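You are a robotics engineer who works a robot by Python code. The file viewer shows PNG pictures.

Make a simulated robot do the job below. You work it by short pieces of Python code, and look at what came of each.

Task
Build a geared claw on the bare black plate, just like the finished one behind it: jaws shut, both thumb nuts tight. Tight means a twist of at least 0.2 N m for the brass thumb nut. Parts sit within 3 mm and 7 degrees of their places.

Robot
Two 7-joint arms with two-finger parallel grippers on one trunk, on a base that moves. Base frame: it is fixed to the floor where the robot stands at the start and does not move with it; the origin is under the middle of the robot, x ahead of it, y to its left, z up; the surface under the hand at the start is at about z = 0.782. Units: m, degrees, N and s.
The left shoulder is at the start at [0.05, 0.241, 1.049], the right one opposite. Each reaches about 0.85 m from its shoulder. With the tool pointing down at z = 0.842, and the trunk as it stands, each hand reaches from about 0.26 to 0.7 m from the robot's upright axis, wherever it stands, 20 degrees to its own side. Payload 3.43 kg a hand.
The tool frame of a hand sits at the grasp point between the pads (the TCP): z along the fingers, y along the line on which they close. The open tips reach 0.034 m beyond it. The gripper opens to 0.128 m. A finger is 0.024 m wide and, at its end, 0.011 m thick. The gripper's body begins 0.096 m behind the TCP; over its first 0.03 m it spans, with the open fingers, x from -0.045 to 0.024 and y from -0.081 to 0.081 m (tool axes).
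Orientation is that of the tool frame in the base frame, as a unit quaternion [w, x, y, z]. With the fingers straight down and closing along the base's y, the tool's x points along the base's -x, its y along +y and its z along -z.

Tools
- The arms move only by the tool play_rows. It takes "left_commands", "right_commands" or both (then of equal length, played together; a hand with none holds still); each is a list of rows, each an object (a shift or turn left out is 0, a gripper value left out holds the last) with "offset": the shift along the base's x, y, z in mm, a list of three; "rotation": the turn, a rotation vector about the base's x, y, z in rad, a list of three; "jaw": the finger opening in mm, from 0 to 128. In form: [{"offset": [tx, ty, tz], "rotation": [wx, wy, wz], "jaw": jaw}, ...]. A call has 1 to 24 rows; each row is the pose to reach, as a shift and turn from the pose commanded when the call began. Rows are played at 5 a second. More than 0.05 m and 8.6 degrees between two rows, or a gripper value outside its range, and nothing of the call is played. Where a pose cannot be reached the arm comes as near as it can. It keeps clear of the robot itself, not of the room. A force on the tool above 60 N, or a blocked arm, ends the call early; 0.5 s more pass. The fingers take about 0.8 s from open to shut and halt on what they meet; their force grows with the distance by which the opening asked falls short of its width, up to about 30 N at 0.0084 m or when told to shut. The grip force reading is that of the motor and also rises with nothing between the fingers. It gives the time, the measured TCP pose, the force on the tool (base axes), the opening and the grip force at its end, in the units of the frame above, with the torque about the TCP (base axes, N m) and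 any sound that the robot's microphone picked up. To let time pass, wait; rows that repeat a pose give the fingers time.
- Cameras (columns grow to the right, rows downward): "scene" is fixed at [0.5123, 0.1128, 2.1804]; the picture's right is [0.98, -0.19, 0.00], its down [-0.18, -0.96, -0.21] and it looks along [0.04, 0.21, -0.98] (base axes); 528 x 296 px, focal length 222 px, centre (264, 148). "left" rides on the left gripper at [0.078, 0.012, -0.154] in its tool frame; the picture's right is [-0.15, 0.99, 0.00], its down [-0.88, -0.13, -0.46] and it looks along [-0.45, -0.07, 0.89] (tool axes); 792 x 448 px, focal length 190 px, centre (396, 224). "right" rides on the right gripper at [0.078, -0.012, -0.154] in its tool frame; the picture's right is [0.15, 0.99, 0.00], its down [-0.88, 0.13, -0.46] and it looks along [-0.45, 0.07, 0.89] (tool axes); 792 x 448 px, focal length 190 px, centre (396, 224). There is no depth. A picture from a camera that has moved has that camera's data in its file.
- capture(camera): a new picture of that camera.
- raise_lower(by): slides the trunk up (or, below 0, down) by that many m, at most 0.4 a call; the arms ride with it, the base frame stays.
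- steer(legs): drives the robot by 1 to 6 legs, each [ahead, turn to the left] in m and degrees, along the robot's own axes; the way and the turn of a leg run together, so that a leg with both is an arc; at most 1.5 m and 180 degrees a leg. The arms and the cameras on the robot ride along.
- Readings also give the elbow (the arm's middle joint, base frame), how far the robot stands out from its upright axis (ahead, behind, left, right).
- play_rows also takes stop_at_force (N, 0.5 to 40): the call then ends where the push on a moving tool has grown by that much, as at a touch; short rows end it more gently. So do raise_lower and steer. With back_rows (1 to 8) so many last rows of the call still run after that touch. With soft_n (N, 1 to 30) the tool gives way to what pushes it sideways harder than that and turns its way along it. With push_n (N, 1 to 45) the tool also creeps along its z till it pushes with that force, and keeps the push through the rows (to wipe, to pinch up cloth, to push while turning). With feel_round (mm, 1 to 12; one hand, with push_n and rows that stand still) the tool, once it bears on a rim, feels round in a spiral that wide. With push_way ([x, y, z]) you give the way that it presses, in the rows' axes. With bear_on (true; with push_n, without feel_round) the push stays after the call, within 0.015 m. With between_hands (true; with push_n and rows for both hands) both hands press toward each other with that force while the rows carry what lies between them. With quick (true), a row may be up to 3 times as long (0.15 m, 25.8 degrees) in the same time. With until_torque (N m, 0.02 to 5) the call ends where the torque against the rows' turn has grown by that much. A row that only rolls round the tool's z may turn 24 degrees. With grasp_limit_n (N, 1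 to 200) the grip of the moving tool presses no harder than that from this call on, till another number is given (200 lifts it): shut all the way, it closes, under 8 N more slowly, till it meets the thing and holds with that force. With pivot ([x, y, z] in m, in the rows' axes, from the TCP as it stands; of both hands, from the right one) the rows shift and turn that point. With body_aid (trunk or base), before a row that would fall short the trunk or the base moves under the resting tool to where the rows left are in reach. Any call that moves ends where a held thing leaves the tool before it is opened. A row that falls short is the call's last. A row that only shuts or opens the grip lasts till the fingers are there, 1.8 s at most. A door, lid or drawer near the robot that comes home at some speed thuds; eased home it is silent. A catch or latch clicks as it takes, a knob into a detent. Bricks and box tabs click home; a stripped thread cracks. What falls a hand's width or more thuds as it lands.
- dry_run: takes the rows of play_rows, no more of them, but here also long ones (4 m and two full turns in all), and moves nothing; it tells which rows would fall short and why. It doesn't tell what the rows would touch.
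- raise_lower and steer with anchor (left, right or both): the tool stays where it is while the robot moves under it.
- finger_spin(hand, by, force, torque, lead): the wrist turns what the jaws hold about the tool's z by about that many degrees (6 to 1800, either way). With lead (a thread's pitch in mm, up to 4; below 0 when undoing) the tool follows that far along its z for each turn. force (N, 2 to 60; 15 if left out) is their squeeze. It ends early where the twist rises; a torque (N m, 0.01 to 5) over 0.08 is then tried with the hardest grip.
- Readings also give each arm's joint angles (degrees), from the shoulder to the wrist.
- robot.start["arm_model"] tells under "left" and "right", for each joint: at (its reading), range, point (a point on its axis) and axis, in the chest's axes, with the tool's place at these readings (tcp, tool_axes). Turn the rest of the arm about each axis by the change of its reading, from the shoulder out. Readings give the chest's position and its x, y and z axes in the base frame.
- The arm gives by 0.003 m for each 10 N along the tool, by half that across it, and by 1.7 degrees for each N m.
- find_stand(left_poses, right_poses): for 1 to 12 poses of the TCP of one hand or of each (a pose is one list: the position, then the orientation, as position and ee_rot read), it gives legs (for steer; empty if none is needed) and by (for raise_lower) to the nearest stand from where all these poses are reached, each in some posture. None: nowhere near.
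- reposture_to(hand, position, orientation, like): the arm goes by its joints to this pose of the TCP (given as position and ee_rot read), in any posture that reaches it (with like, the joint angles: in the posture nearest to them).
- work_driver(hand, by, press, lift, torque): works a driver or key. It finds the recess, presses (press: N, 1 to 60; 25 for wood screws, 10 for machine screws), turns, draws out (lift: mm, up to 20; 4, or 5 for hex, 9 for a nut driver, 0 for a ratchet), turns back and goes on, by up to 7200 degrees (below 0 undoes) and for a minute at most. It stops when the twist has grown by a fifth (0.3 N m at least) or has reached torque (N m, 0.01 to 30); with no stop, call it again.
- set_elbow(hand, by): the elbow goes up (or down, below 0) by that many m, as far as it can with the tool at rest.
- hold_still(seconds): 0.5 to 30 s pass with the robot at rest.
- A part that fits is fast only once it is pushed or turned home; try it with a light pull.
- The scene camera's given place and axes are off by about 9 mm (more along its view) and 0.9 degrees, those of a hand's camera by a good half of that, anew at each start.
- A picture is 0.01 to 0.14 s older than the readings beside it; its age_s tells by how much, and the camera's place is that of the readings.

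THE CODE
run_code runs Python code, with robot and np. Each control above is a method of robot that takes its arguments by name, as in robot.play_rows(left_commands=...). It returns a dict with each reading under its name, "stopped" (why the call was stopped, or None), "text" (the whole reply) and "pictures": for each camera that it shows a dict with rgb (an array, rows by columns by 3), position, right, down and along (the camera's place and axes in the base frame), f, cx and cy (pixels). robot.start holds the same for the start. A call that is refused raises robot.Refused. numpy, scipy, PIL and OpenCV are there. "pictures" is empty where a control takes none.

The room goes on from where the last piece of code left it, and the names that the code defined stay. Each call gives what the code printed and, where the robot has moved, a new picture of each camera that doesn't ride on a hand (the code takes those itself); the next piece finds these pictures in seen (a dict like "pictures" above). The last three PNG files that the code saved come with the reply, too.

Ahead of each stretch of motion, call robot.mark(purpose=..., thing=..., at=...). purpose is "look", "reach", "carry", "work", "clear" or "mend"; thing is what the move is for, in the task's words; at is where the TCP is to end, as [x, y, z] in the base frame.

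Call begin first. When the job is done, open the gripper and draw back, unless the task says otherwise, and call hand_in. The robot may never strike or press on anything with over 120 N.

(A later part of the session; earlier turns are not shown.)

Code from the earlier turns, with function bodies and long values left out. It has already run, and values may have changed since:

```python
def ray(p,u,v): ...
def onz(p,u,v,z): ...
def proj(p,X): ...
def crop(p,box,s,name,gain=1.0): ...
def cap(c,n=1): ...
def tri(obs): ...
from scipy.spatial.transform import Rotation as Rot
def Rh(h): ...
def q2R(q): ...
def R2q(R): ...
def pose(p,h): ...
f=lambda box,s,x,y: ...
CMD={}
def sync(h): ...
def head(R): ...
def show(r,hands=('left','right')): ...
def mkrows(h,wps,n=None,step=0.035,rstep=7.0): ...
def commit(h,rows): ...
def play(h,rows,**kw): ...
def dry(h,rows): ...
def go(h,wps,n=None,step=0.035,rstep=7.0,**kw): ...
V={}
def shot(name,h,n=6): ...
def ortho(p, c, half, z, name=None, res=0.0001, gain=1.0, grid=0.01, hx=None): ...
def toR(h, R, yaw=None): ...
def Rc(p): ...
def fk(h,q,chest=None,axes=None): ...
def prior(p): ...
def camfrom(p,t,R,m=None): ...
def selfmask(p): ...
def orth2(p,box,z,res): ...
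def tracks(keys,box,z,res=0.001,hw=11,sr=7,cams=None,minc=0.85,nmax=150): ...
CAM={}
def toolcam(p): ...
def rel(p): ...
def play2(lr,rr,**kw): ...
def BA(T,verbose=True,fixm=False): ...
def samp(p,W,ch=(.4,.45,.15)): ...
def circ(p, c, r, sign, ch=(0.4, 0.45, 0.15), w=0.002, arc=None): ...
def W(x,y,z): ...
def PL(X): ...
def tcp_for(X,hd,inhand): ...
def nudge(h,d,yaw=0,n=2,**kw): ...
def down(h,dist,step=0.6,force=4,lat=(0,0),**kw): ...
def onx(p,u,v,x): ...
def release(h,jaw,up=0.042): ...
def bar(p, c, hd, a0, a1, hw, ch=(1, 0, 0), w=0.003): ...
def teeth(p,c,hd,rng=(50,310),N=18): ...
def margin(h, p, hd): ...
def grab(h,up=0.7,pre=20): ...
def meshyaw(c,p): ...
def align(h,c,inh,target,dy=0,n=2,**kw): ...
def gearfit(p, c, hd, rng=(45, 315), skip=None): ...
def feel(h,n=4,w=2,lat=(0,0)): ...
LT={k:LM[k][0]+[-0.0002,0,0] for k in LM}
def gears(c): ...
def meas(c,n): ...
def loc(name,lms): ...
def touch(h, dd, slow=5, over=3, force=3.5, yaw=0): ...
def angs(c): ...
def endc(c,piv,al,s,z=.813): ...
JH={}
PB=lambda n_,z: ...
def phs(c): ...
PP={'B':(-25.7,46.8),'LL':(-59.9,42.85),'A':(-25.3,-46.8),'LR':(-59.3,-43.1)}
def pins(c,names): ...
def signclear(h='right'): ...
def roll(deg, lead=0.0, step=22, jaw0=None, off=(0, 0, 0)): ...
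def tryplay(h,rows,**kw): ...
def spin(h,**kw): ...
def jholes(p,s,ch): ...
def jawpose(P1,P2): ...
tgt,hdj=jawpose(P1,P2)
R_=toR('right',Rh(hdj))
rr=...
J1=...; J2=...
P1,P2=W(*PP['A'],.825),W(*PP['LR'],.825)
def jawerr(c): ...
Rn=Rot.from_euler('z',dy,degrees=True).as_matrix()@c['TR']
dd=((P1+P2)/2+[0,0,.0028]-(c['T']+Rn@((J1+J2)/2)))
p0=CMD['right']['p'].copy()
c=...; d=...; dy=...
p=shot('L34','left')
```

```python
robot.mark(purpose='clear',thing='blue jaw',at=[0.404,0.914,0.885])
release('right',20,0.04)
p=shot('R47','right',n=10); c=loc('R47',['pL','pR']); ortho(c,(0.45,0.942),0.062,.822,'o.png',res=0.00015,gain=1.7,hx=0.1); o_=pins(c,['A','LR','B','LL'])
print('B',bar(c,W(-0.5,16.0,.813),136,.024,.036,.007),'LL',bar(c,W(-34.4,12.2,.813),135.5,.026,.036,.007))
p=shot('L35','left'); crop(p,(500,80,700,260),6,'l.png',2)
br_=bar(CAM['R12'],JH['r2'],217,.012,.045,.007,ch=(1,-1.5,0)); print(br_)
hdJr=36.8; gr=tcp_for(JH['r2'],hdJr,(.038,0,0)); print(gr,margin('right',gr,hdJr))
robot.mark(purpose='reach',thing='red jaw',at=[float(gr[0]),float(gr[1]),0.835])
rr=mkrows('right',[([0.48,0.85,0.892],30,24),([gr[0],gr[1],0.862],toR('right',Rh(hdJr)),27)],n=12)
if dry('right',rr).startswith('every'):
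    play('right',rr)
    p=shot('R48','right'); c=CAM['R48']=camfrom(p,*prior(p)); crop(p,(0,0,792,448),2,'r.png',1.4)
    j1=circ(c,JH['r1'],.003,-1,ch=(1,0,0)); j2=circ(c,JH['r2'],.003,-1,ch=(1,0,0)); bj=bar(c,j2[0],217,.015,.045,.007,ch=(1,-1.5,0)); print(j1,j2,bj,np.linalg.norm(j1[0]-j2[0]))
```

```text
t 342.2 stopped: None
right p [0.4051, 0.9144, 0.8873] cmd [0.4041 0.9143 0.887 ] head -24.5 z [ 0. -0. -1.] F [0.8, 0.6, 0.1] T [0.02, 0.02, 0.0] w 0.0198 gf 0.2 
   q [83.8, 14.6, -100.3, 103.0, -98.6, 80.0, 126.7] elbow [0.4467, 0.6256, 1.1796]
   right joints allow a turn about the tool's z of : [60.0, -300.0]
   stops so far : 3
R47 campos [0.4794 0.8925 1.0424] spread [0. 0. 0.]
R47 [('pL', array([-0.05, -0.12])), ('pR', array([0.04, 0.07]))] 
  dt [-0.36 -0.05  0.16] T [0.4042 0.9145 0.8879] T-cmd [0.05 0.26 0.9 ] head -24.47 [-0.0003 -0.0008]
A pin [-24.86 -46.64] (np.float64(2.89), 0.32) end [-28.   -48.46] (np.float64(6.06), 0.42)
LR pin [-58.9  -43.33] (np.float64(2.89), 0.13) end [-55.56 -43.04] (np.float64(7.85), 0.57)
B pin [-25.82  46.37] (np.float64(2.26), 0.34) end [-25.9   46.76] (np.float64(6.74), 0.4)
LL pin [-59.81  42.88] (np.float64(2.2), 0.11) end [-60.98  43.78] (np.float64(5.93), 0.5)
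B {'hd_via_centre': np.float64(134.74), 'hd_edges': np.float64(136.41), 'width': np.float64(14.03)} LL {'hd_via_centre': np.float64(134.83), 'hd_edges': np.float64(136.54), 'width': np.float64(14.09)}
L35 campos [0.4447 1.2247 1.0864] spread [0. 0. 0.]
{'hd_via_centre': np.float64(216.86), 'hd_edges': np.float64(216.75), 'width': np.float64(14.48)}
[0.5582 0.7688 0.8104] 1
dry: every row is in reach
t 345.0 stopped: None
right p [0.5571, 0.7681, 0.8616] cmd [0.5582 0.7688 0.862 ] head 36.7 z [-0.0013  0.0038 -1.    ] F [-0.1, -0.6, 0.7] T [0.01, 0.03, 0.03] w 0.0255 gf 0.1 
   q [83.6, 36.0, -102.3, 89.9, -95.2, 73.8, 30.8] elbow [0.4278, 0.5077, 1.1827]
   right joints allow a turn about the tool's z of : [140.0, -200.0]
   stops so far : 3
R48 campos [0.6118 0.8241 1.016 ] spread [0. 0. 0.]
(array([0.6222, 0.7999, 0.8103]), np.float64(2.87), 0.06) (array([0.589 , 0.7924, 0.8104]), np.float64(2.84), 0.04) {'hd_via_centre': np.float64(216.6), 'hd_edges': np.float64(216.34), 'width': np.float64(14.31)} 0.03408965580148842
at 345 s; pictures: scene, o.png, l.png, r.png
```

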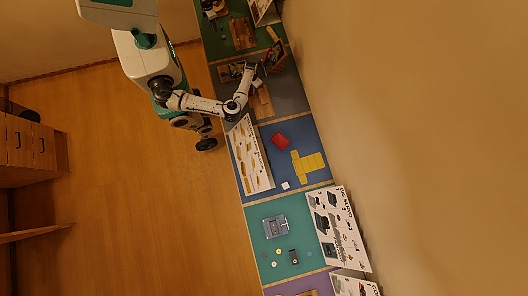

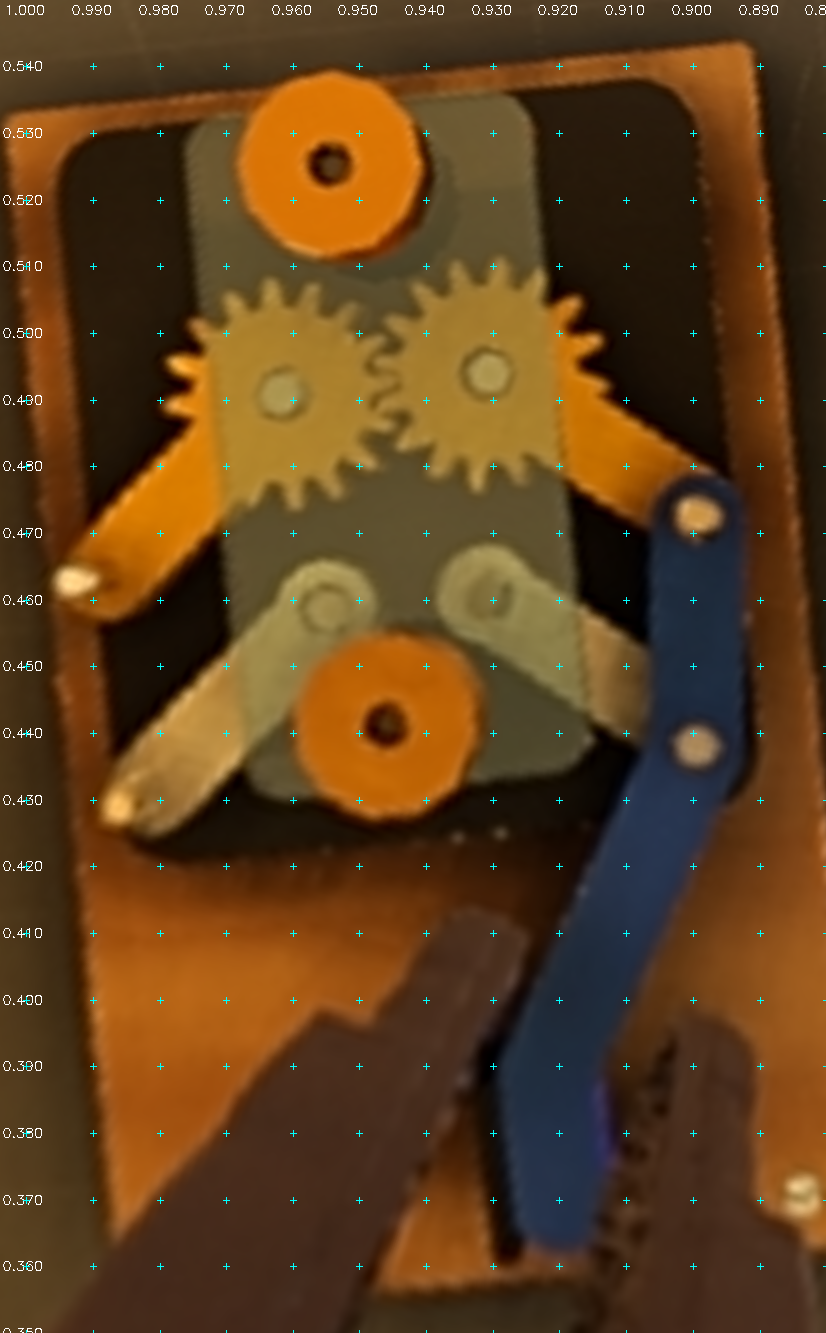

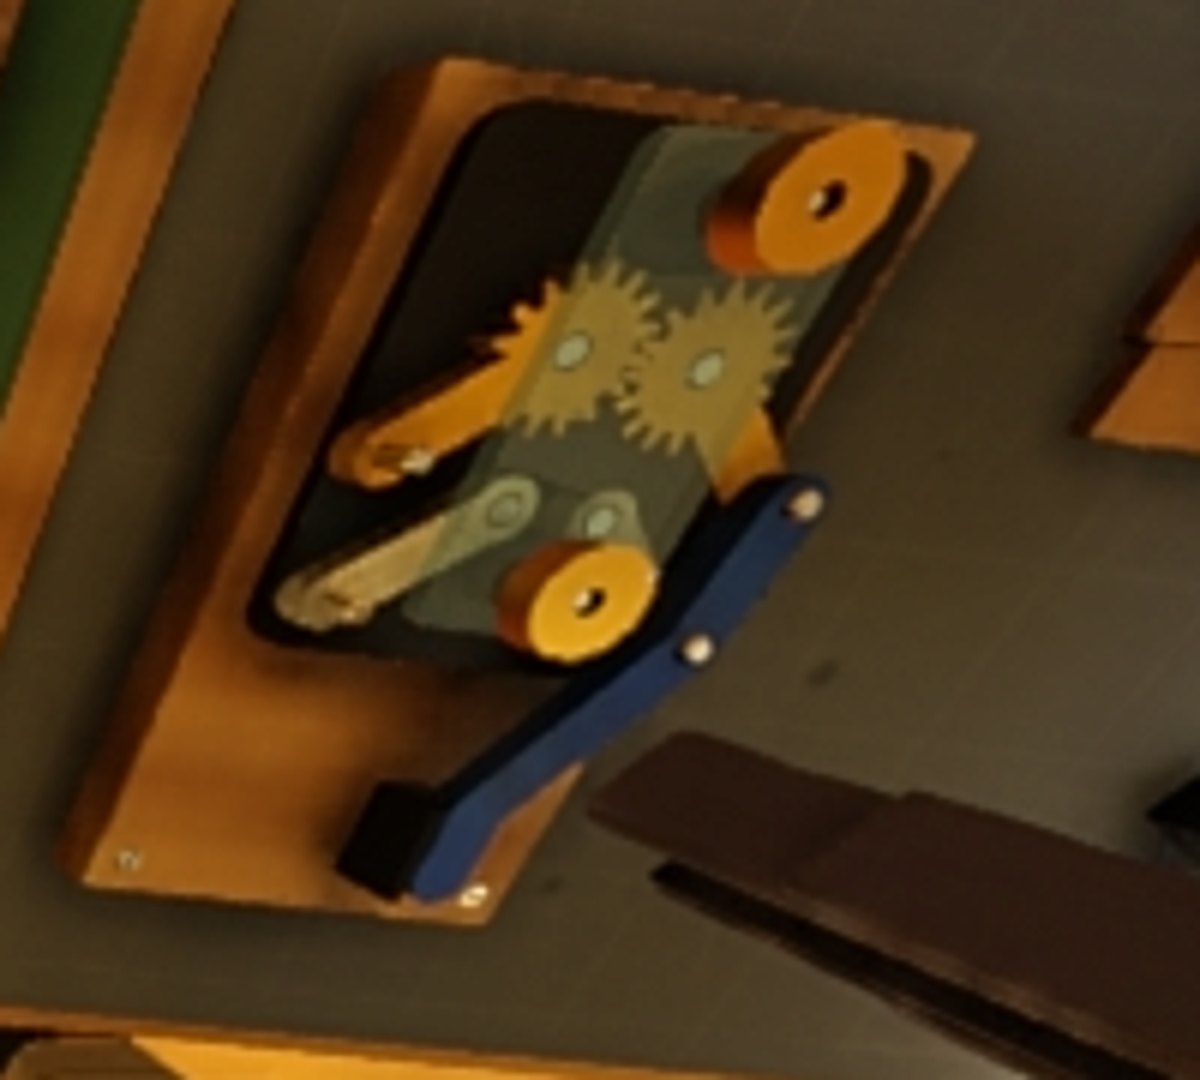

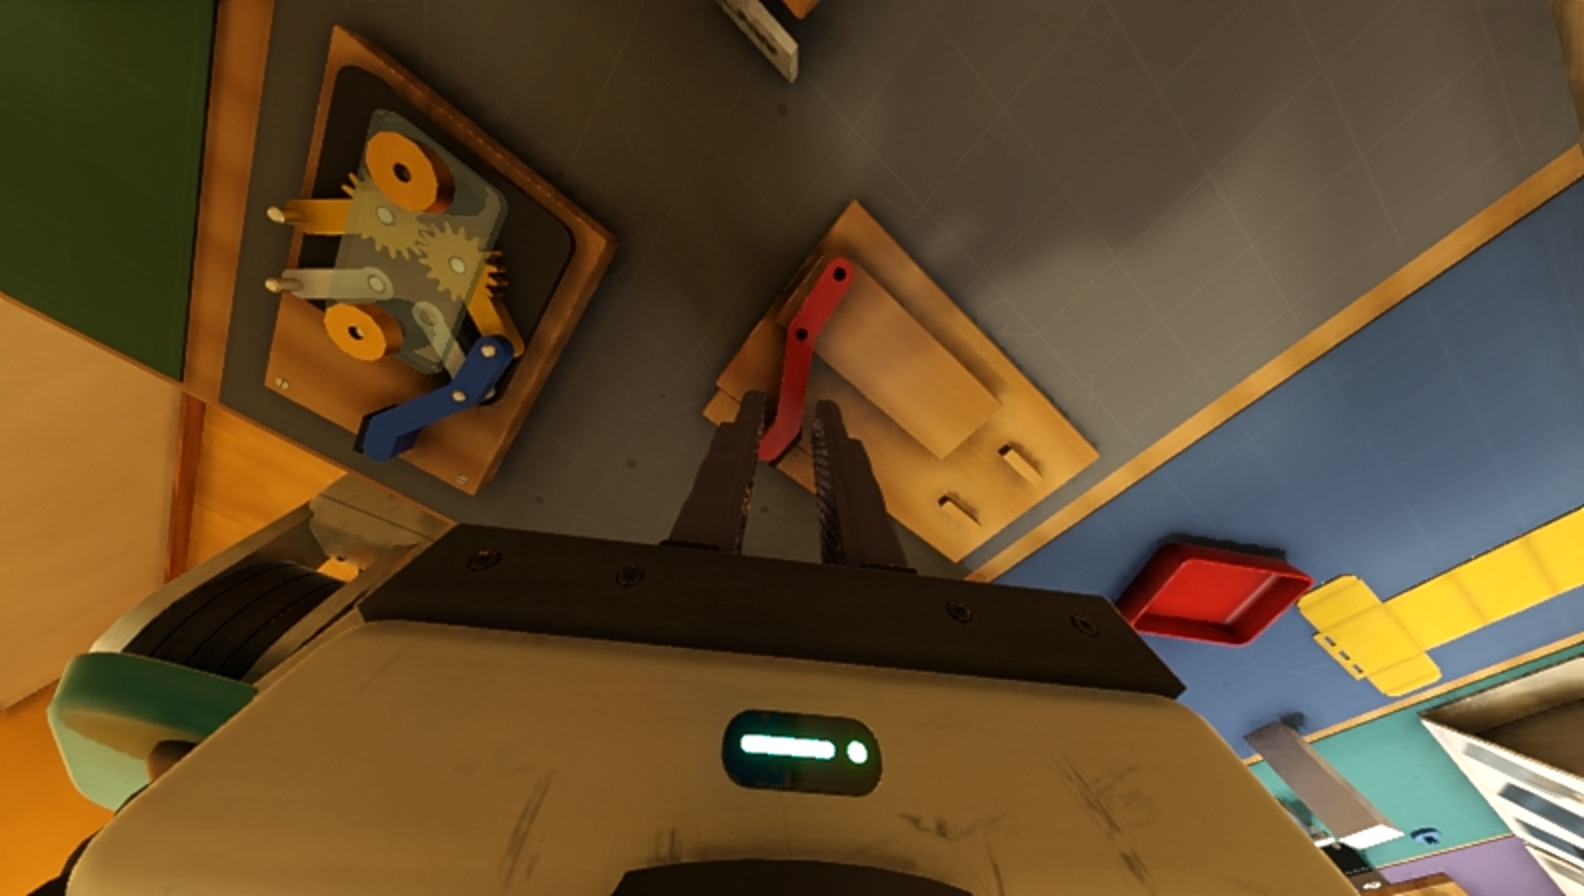

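```python
import inspect
print(CMD['right'], head(CMD['right']['R']))
print(j1,j2, c['T'])
```

```text
{'p': array([0.5582, 0.7688, 0.862 ]), 'R': array([[ 0.8007,  0.599 , -0.    ],
       [ 0.599 , -0.8007, -0.    ],
       [ 0.    ,  0.    , -1.    ]]), 'jaw': 27.0} 36.800000000000004
(array([0.6222, 0.7999, 0.8103]), np.float64(2.87), 0.06) (array([0.589 , 0.7924, 0.8104]), np.float64(2.84), 0.04) [0.5566 0.7687 0.8617]
at 345 s; pictures: none, as the robot has not moved
```

```python
from PIL import Image
c=CAM['R48']; p=V['R48']
Image.fromarray(p['rgb']).resize((1584,896),Image.LANCZOS).save('a.png')
ortho(c,(0.585,0.79),0.07,0.8103,'o.png',gain=1.5)
tg=tcp_for(np.r_[j2[0][:2],.835],36.5,(.038,0,0)); print(tg, tg-c['T'])
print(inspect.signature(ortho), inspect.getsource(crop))
```

```text
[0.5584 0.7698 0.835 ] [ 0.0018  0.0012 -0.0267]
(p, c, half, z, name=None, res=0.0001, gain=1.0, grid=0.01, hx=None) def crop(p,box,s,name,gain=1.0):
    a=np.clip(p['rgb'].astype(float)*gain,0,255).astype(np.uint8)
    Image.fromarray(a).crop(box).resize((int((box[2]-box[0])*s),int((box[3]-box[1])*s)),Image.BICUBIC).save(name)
at 345 s; pictures: a.png, o.png
```

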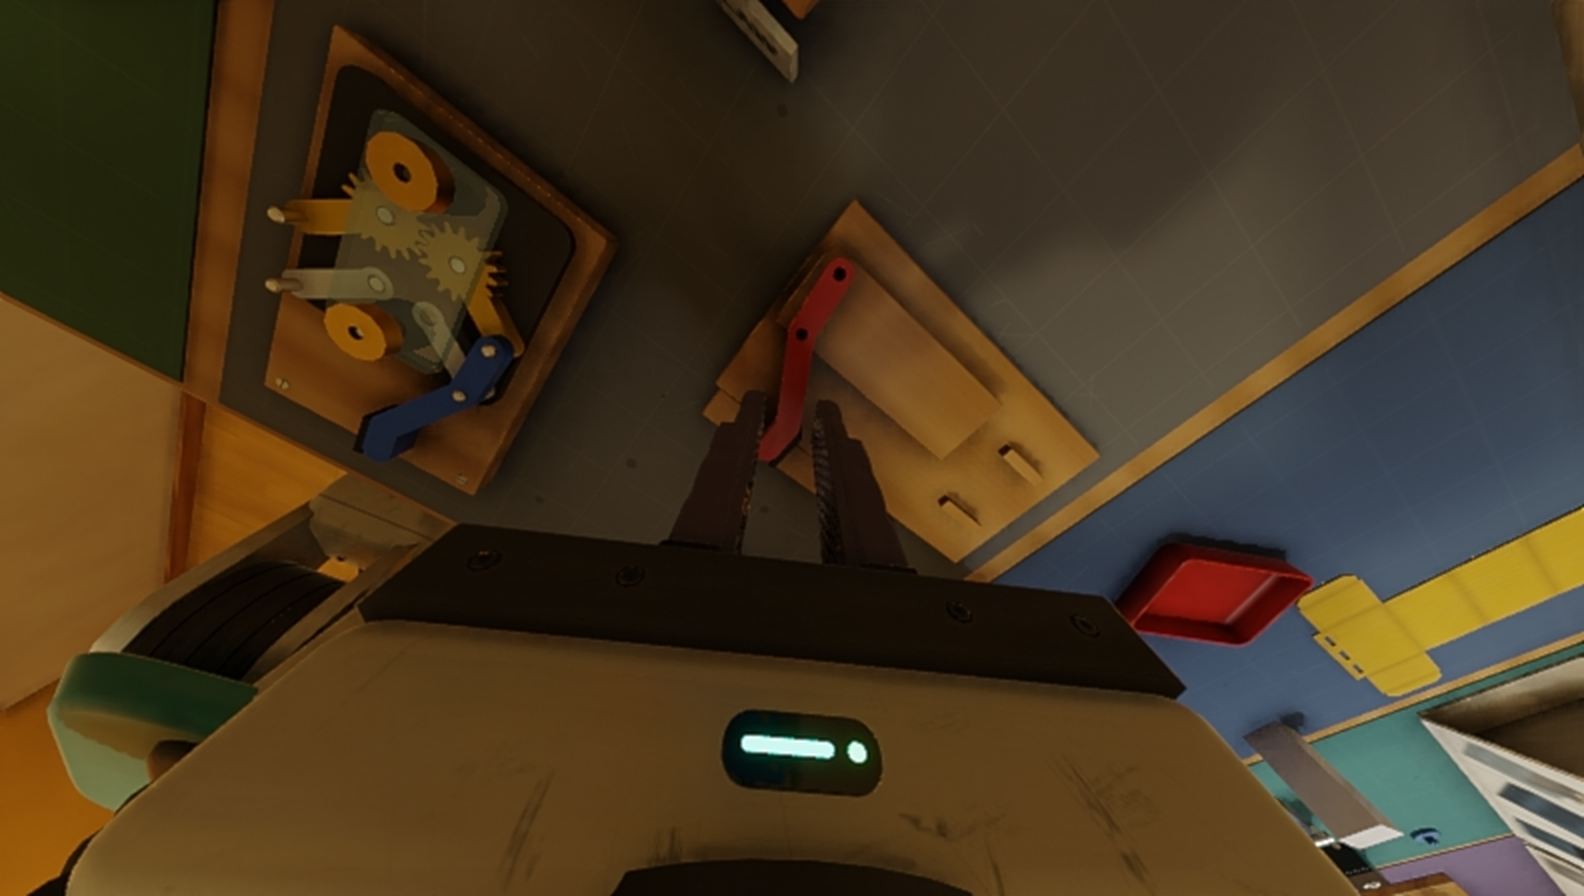

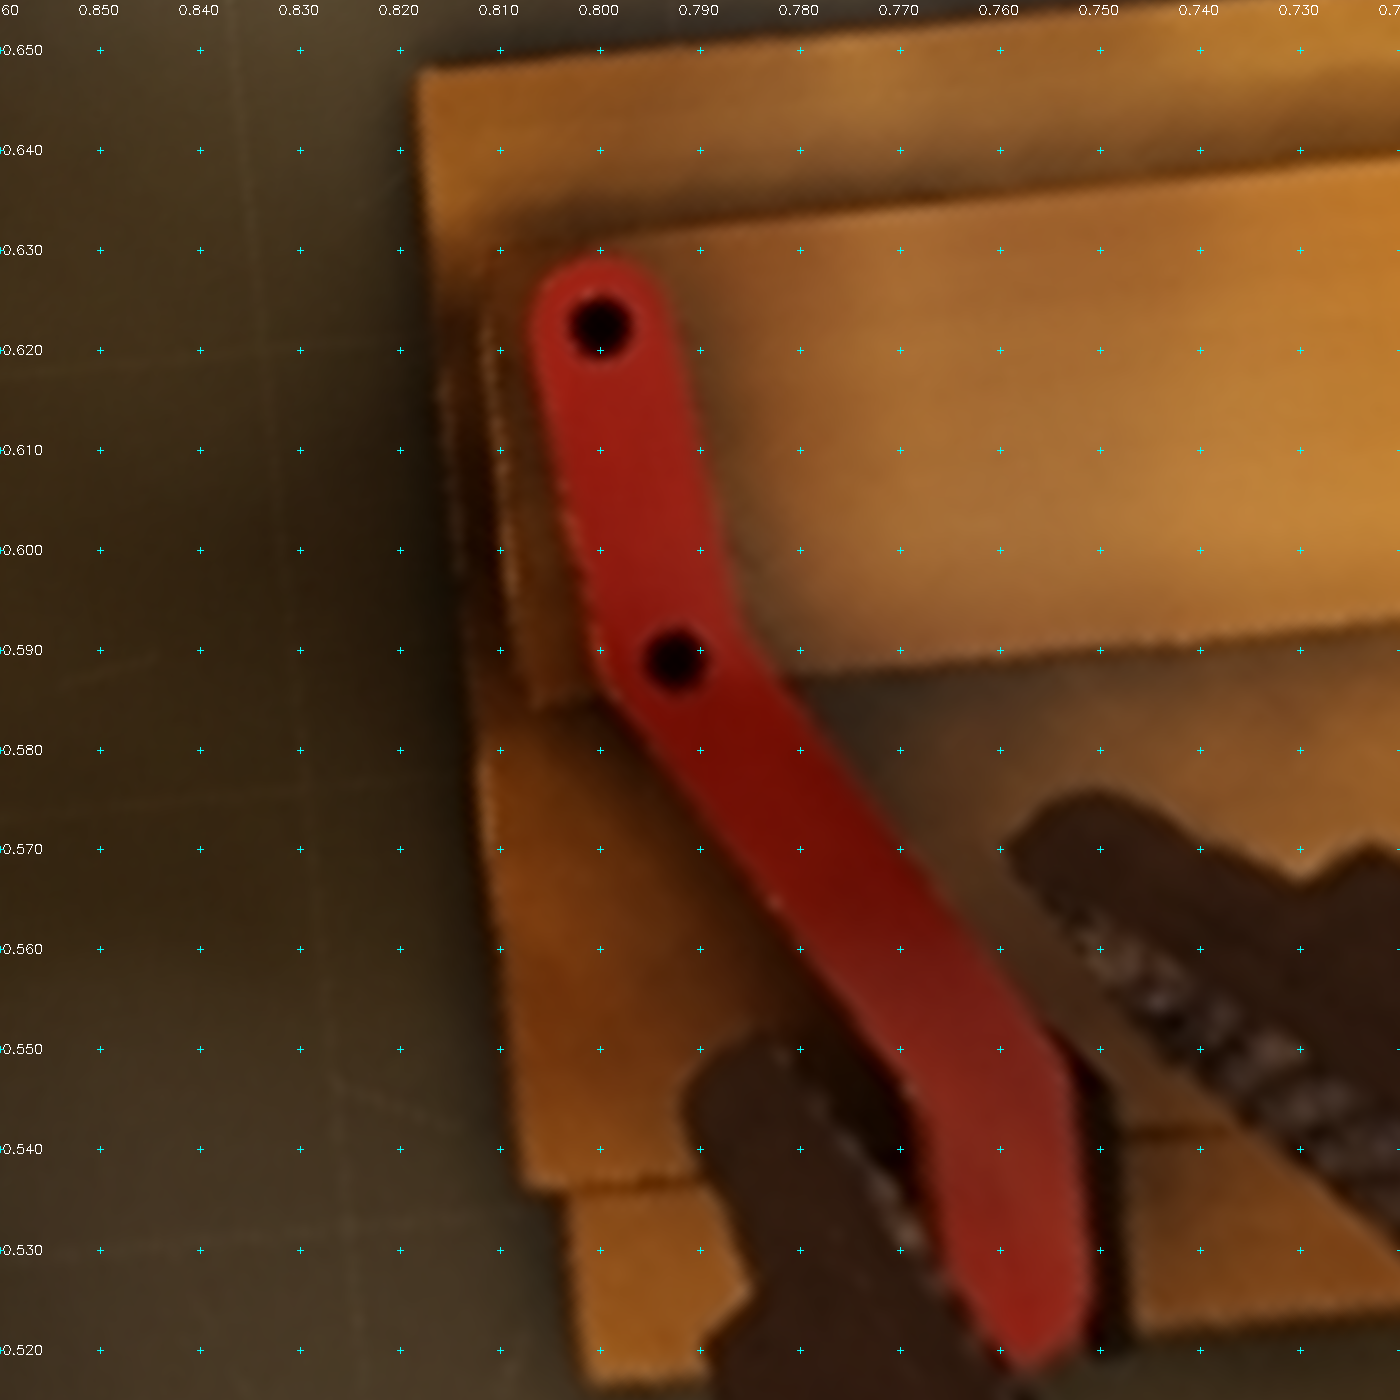

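```python
robot.mark(purpose='reach',thing='red jaw',at=[float(x) for x in tg])
go('right',[(CMD['right']['p']+tg-c['T'],toR('right',Rh(36.6)),26)],n=5)
grab('right',0,19)
p=shot('R49','right'); zj=prior(p)[0][2]-.8103; print(zj)
J1,J2=jholes(p,-1,(1,0,0))
P1,P2=W(*PP['B'],.825),W(*PP['LL'],.825)
tgt,hdj=jawpose(P1,P2); print(J1,J2,P1,P2,tgt,hdj)
crop(p,(300,60,500,280),5,'a.png',1.6)
```

```text
t 346.3 stopped: None
right p [0.5601, 0.7712, 0.8354] cmd [0.56   0.7699 0.8353] head 36.6 z [-0.0006  0.0019 -1.    ] F [-0.3, -0.3, 0.4] T [-0.02, 0.0, 0.0] w 0.0255 gf 0.1 
   q [81.8, 34.2, -104.5, 86.8, -95.9, 70.6, 30.2] elbow [0.4309, 0.5197, 1.1736]
   right joints allow a turn about the tool's z of : [140.0, -200.0]
   stops so far : 3
t 347.3 stopped: None
right p [0.56, 0.7711, 0.8353] cmd [0.56   0.7699 0.8353] head 36.6 z [-0.0006  0.0019 -1.    ] F [0.2, 0.2, 0.0] T [-0.01, 0.0, 0.01] w 0.0127 gf 29.6 
   q [81.8, 34.2, -104.5, 86.8, -95.9, 70.6, 30.2] elbow [0.4309, 0.5197, 1.1736]
   left_mean force : [0.06, 0.1, -0.03]
   right_mean force : [-0.08, -0.07, 0.1]
   right joints allow a turn about the tool's z of : [140.0, -200.0]
   stops so far : 3
R49 campos [0.6139 0.8262 0.9901] spread [0. 0. 0.]
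0.025191485971223893
(array([0.0677, 0.0132, 0.0252]), np.float64(2.96), 0.05) (array([ 0.0362, -0.0005,  0.0252]), np.float64(2.94), 0.05) 0.03434083634791919
[0.0677 0.0132 0.0312] [ 0.0362 -0.0005  0.0312] [0.4629 0.9918 0.825 ] [0.4294 0.985  0.825 ] [0.3999 0.9638 0.8562] 34.95202827028341
at 347 s; pictures: scene, a.png
```

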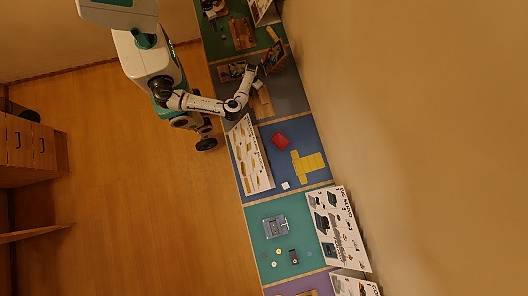

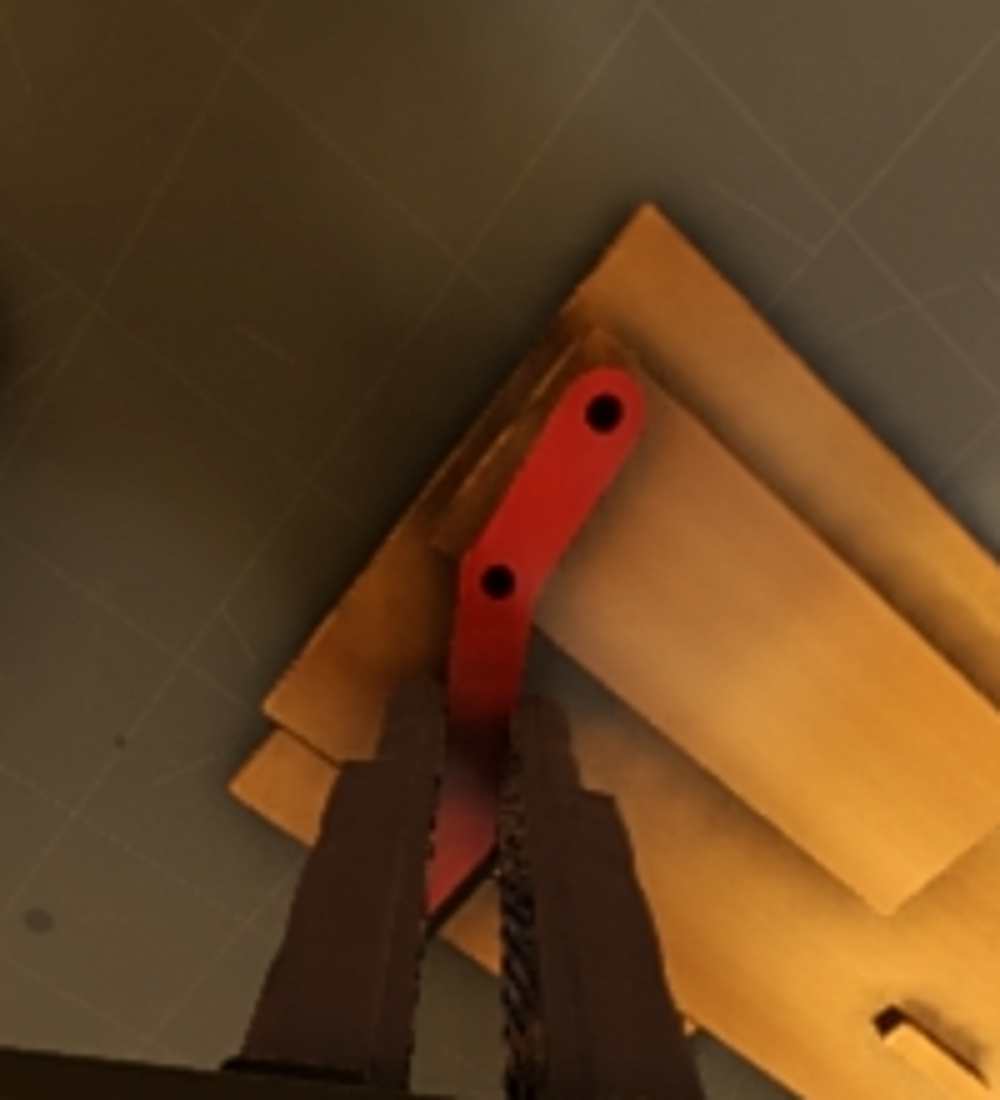

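```python
p0=CMD['right']['p'].copy(); rv=toR('right',Rh(hdj))
hov=tgt+[0,0.0,0.0075]
wps=[(p0+[0,0.001,0.02],0,None),(p0+[-0.012,0.012,0.052],np.array(rv)*.1,None),(np.r_[tgt[:2]+[0.035,-0.04],0.895],np.array(rv)*.8,None),(np.r_[tgt[:2]+[0.002,0.002],0.885],rv,None),(hov+[0,0,0.001],rv,None)]
rows=mkrows('right',wps,n=15)
for r_ in rows: print((p0+np.array(r_['offset'])/1e3).round(4))
print(robot.dry_run(right_commands=rows)['text'])
```

```text
[0.56   0.7703 0.847 ]
[0.5572 0.7738 0.8711]
[0.5475 0.7824 0.8874]
[0.5368 0.7939 0.8895]
[0.5242 0.8089 0.8912]
[0.51   0.8266 0.8925]
[0.4948 0.8461 0.8935]
[0.479  0.8667 0.8942]
[0.4632 0.8874 0.8947]
[0.4478 0.9074 0.8949]
[0.4332 0.9261 0.895 ]
[0.4164 0.9486 0.8926]
[0.4034 0.9649 0.8869]
[0.4003 0.9654 0.8745]
[0.3999 0.9638 0.8647]
every row is in reach
at 347 s; pictures: scene
```

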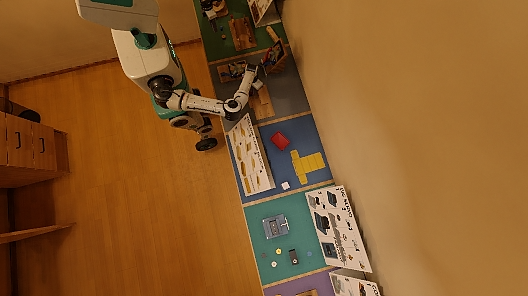

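```python
robot.mark(purpose='carry',thing='red jaw',at=[float(tgt[0]),float(tgt[1]),0.847])
play('right',rows)
p=shot('R50','right'); J1,J2=jholes(p,-1,(1,0,0))
c=loc('R50',['pL','pR']); d,dy=jawerr(c)
crop(p,(300,60,540,280),5,'a.png',1.6)
crop(shot('L36','left'),(500,80,700,260),6,'l.png',2)
```

```text
t 350.8 stopped: None
right p [0.4002, 0.9652, 0.865] cmd [0.3999 0.9638 0.8647] head 35.2 z [ 0.0044 -0.0007 -1.    ] F [0.4, -0.5, 0.1] T [0.0, -0.02, -0.01] w 0.0127 gf 30.4 
   q [82.5, 4.6, -103.0, 92.6, -98.5, 76.9, 67.1] elbow [0.4407, 0.6751, 1.1699]
   right joints allow a turn about the tool's z of : [120.0, -240.0]
   stops so far : 3
R50 campos [0.4553 1.0191 1.0186] spread [0. 0. 0.]
(array([0.0677, 0.0135, 0.0252]), np.float64(2.81), 0.17) (array([ 0.0363, -0.0004,  0.0252]), np.float64(3.03), 0.06) 0.03438449353394422
R50 [('pL', array([-0.07, -0.04])), ('pR', array([0.13, 0.08]))] 
  dt [-0.83 -0.43  0.12] T [0.3988 0.9647 0.8647] T-cmd [-1.1   0.91  0.04] head 35.17 [0.0032 0.    ]
hole1-pin [-0.89  0.95  8.74] hole2-pin [-1.05  0.93  8.64] yaw fix 0.02
L36 campos [0.4447 1.2247 1.0865] spread [0. 0. 0.]
at 351 s; pictures: scene, a.png, l.png
```

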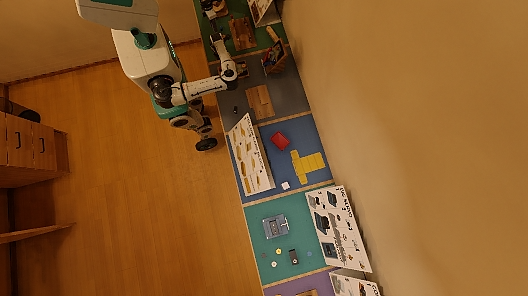

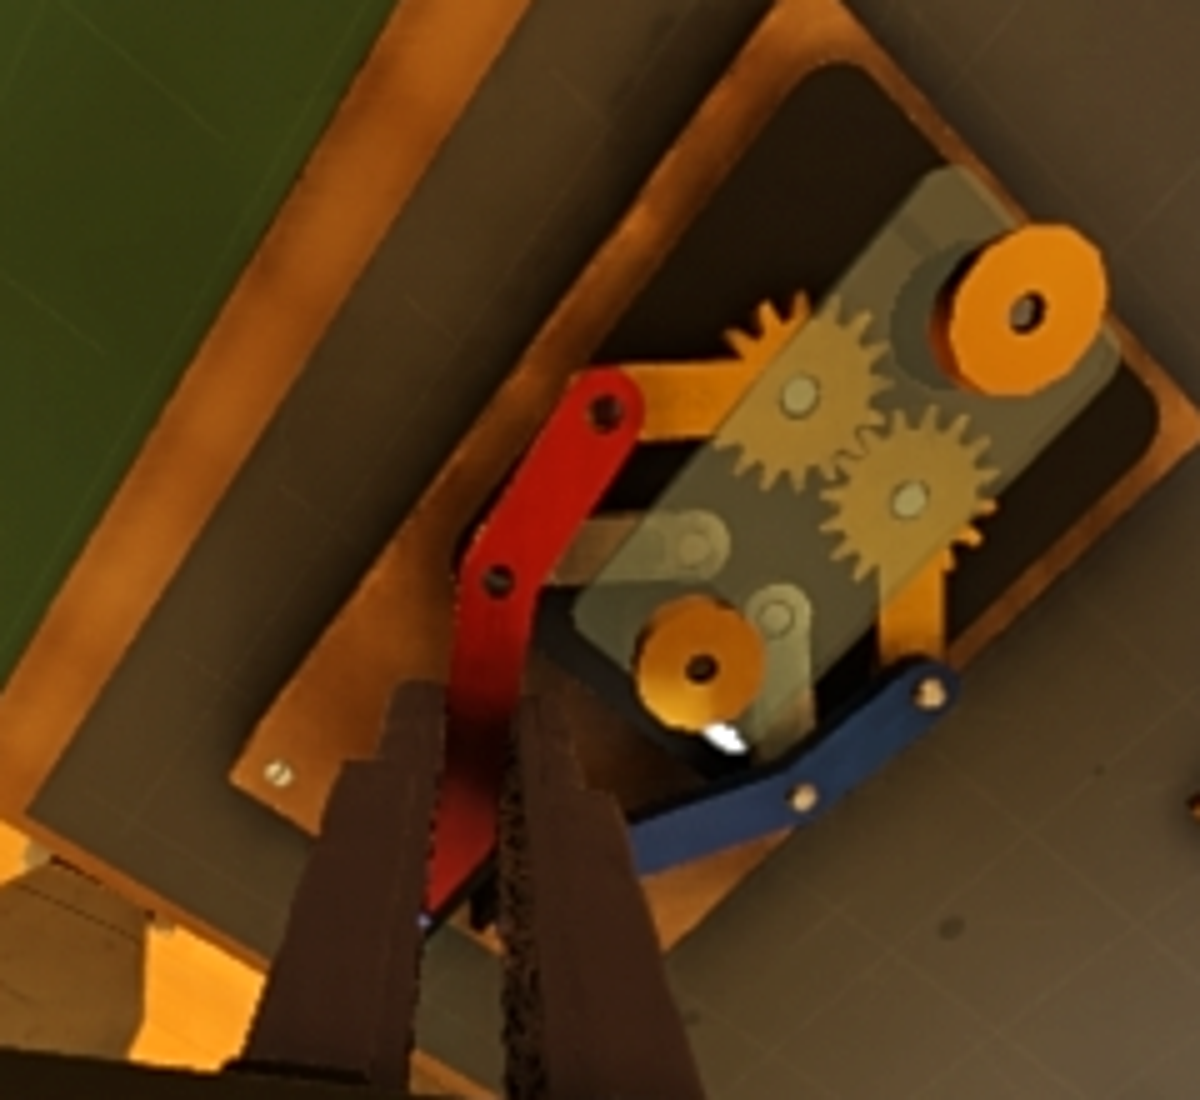

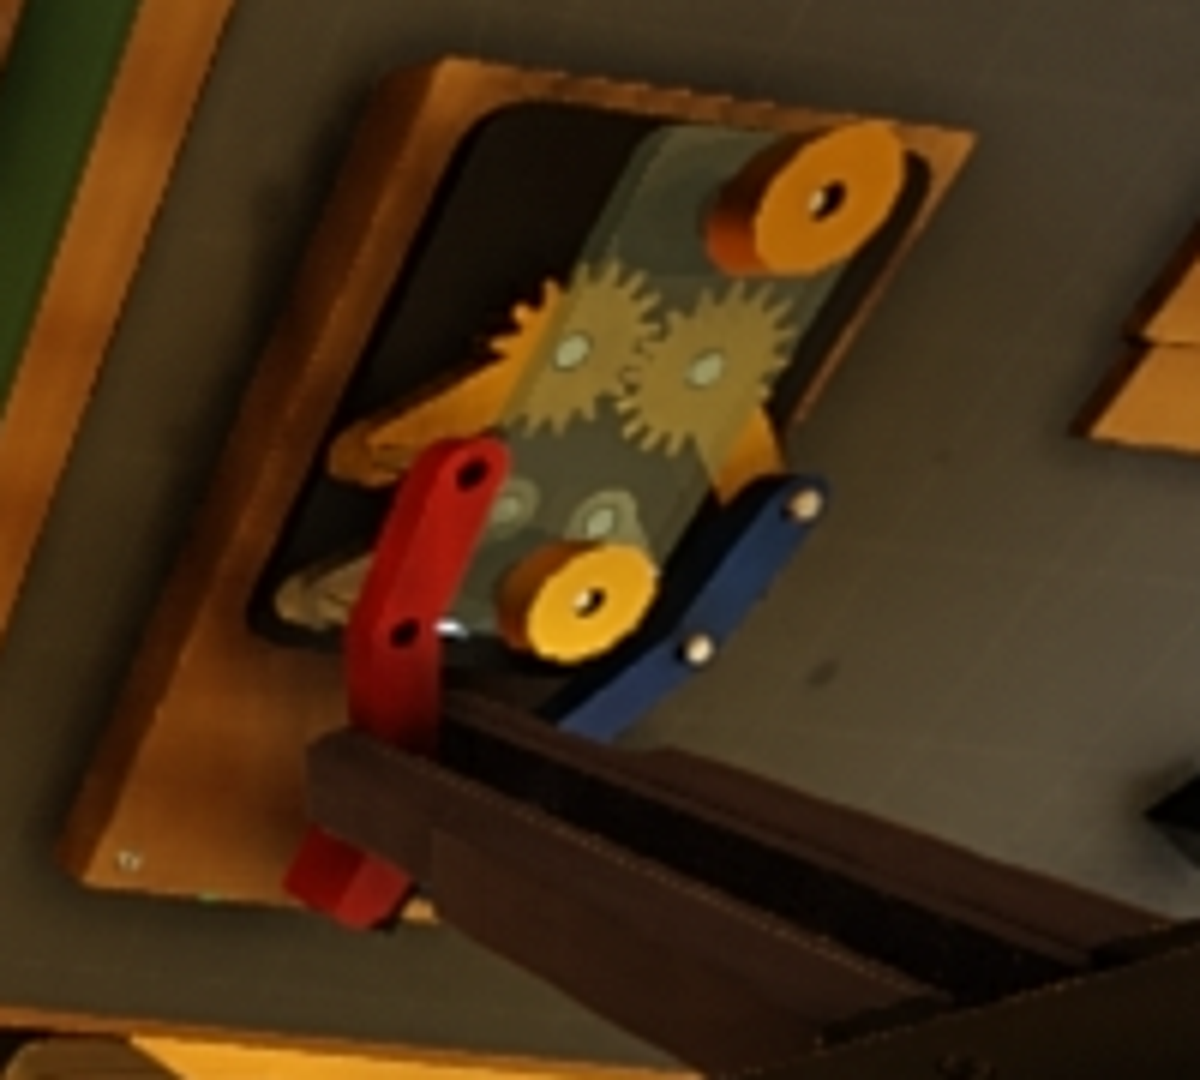

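```python
nudge('right',(-d[0],-d[1],-4.2),0,2)
p=shot('R51','right'); 
c=loc('R51',['pL','pR']); d,dy=jawerr(c)
crop(p,(370,120,450,200),12,'a.png',2.2)
crop(shot('L37','left'),(520,130,620,240),10,'l.png',2.4)
```

```text
t 351.4 stopped: None
right p [0.4007, 0.9648, 0.8612] cmd [0.4009 0.9629 0.8605] head 35.2 z [ 0.0031 -0.0032 -1.    ] F [-0.8, 0.3, -0.1] T [0.0, 0.02, 0.03] w 0.0127 gf 30.2 
   q [82.1, 4.6, -103.3, 92.0, -98.8, 76.5, 66.7] elbow [0.4373, 0.6761, 1.172]
   right joints allow a turn about the tool's z of : [130.0, -240.0]
   stops so far : 3
R51 campos [0.4565 1.0191 1.0147] spread [0. 0. 0.]
R51 [('pL', array([-0.07,  0.01])), ('pR', array([0.07, 0.  ]))] 
  dt [-0.21 -0.54  0.03] T [0.4006 0.9643 0.8607] T-cmd [-0.27  1.44  0.23] head 35.19 [ 0.003  -0.0015]
hole1-pin [0.89 0.51 4.68] hole2-pin [0.74 0.48 4.59] yaw fix 0.00
L37 campos [0.4446 1.2247 1.0864] spread [0. 0. 0.]
at 351 s; pictures: scene, a.png, l.png
```

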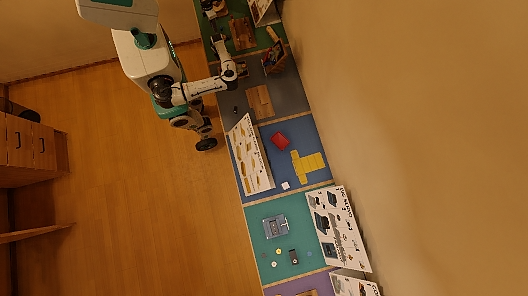

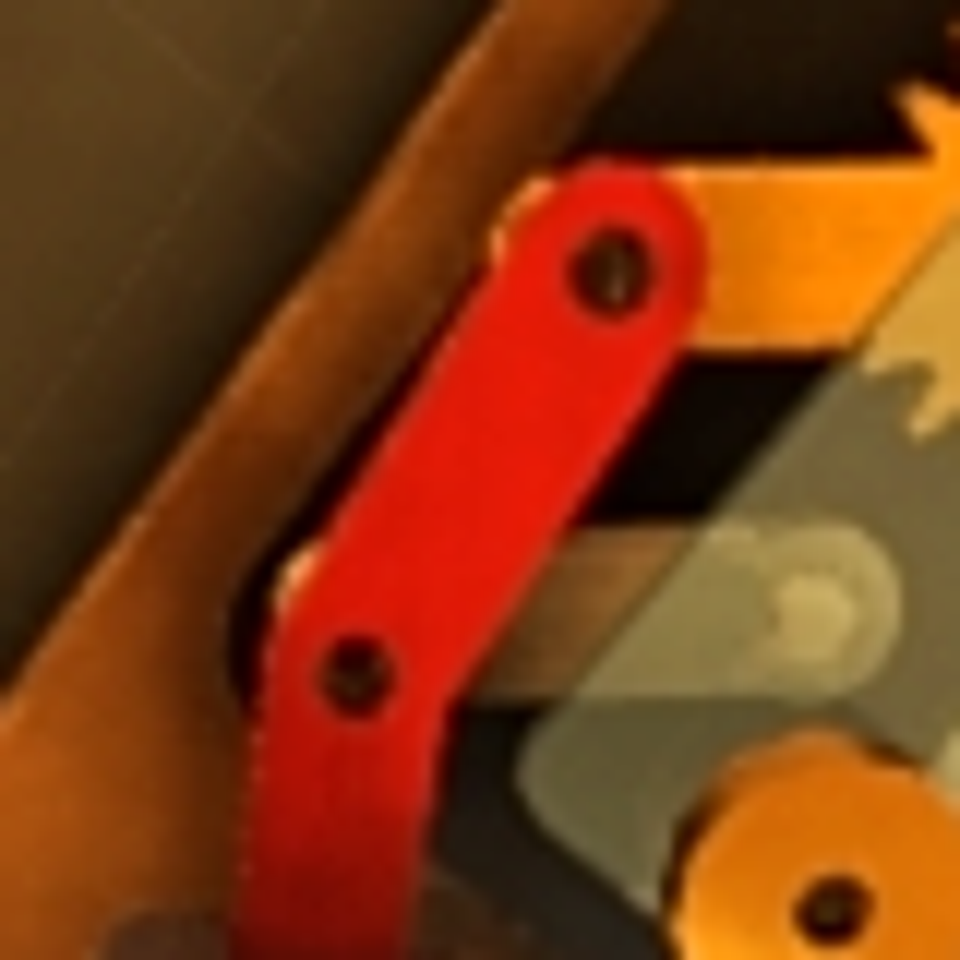

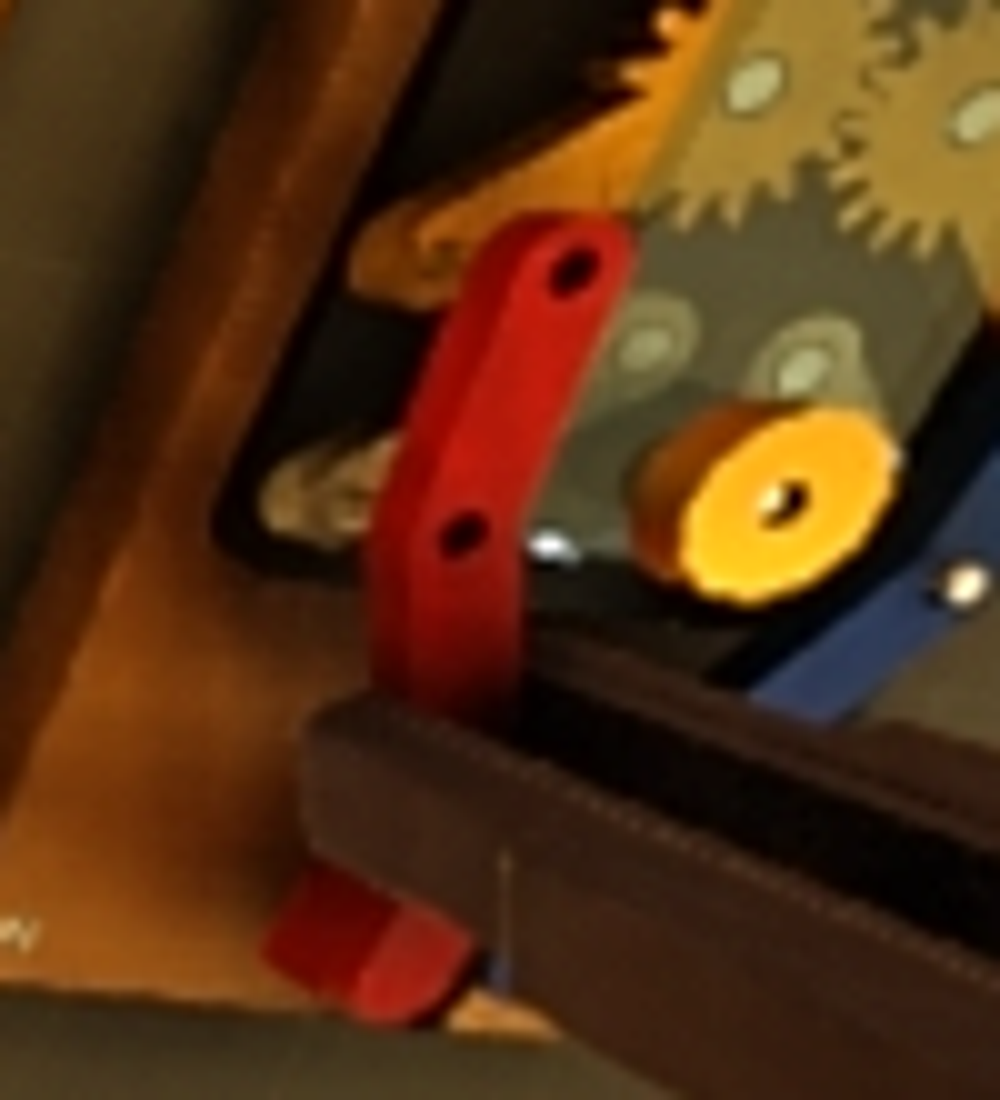

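```python
r=down('right',15.5,step=0.7,lat=-d[:2]*.75,force=3)
p=shot('R52','right'); 
c=loc('R52',['pL','pR']); d,dy=jawerr(c)
crop(p,(300,60,540,280),5,'a.png',1.8)
crop(shot('L38','left'),(500,80,700,260),6,'l.png',2)
```

```text
t 356.4 stopped: stopped in row 22 (right hand): the force on the tool changed by as much as was asked; the commanded pose now lies on the row's line, as far along as the tool got
right p [0.3993, 0.9636, 0.8477] cmd [0.4003 0.9625 0.8477] head 35.2 z [ 0.0025 -0.0013 -1.    ] F [0.0, 0.0, 0.1] T [-0.03, 0.01, 0.01] w 0.0127 gf 30.1 
   q [80.9, 4.6, -104.3, 91.7, -100.0, 75.5, 66.8] elbow [0.4381, 0.6761, 1.1588]
   right joints allow a turn about the tool's z of : [130.0, -240.0]
   stops so far : 3
   stopped in row 22 (right hand) : the force on the tool changed by as much as was asked; the commanded pose now lies on the row's line, as far along as the tool got
R52 campos [0.4556 1.0174 1.0024] spread [0. 0. 0.]
R52 [('pL', array([-0.04,  0.04])), ('pR', array([ 0.06, -0.03]))] 
  dt [-0.47 -0.8  -0.04] T [0.399  0.9625 0.8478] T-cmd [-1.28 -0.01  0.12] head 35.16 [ 0.0026 -0.0009]
hole1-pin [-0.72 -1.33 -8.23] hole2-pin [-0.88 -1.34 -8.31] yaw fix 0.03
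L38 campos [0.4446 1.2247 1.0865] spread [0. 0. 0.]
at 356 s; pictures: scene, a.png, l.png
```

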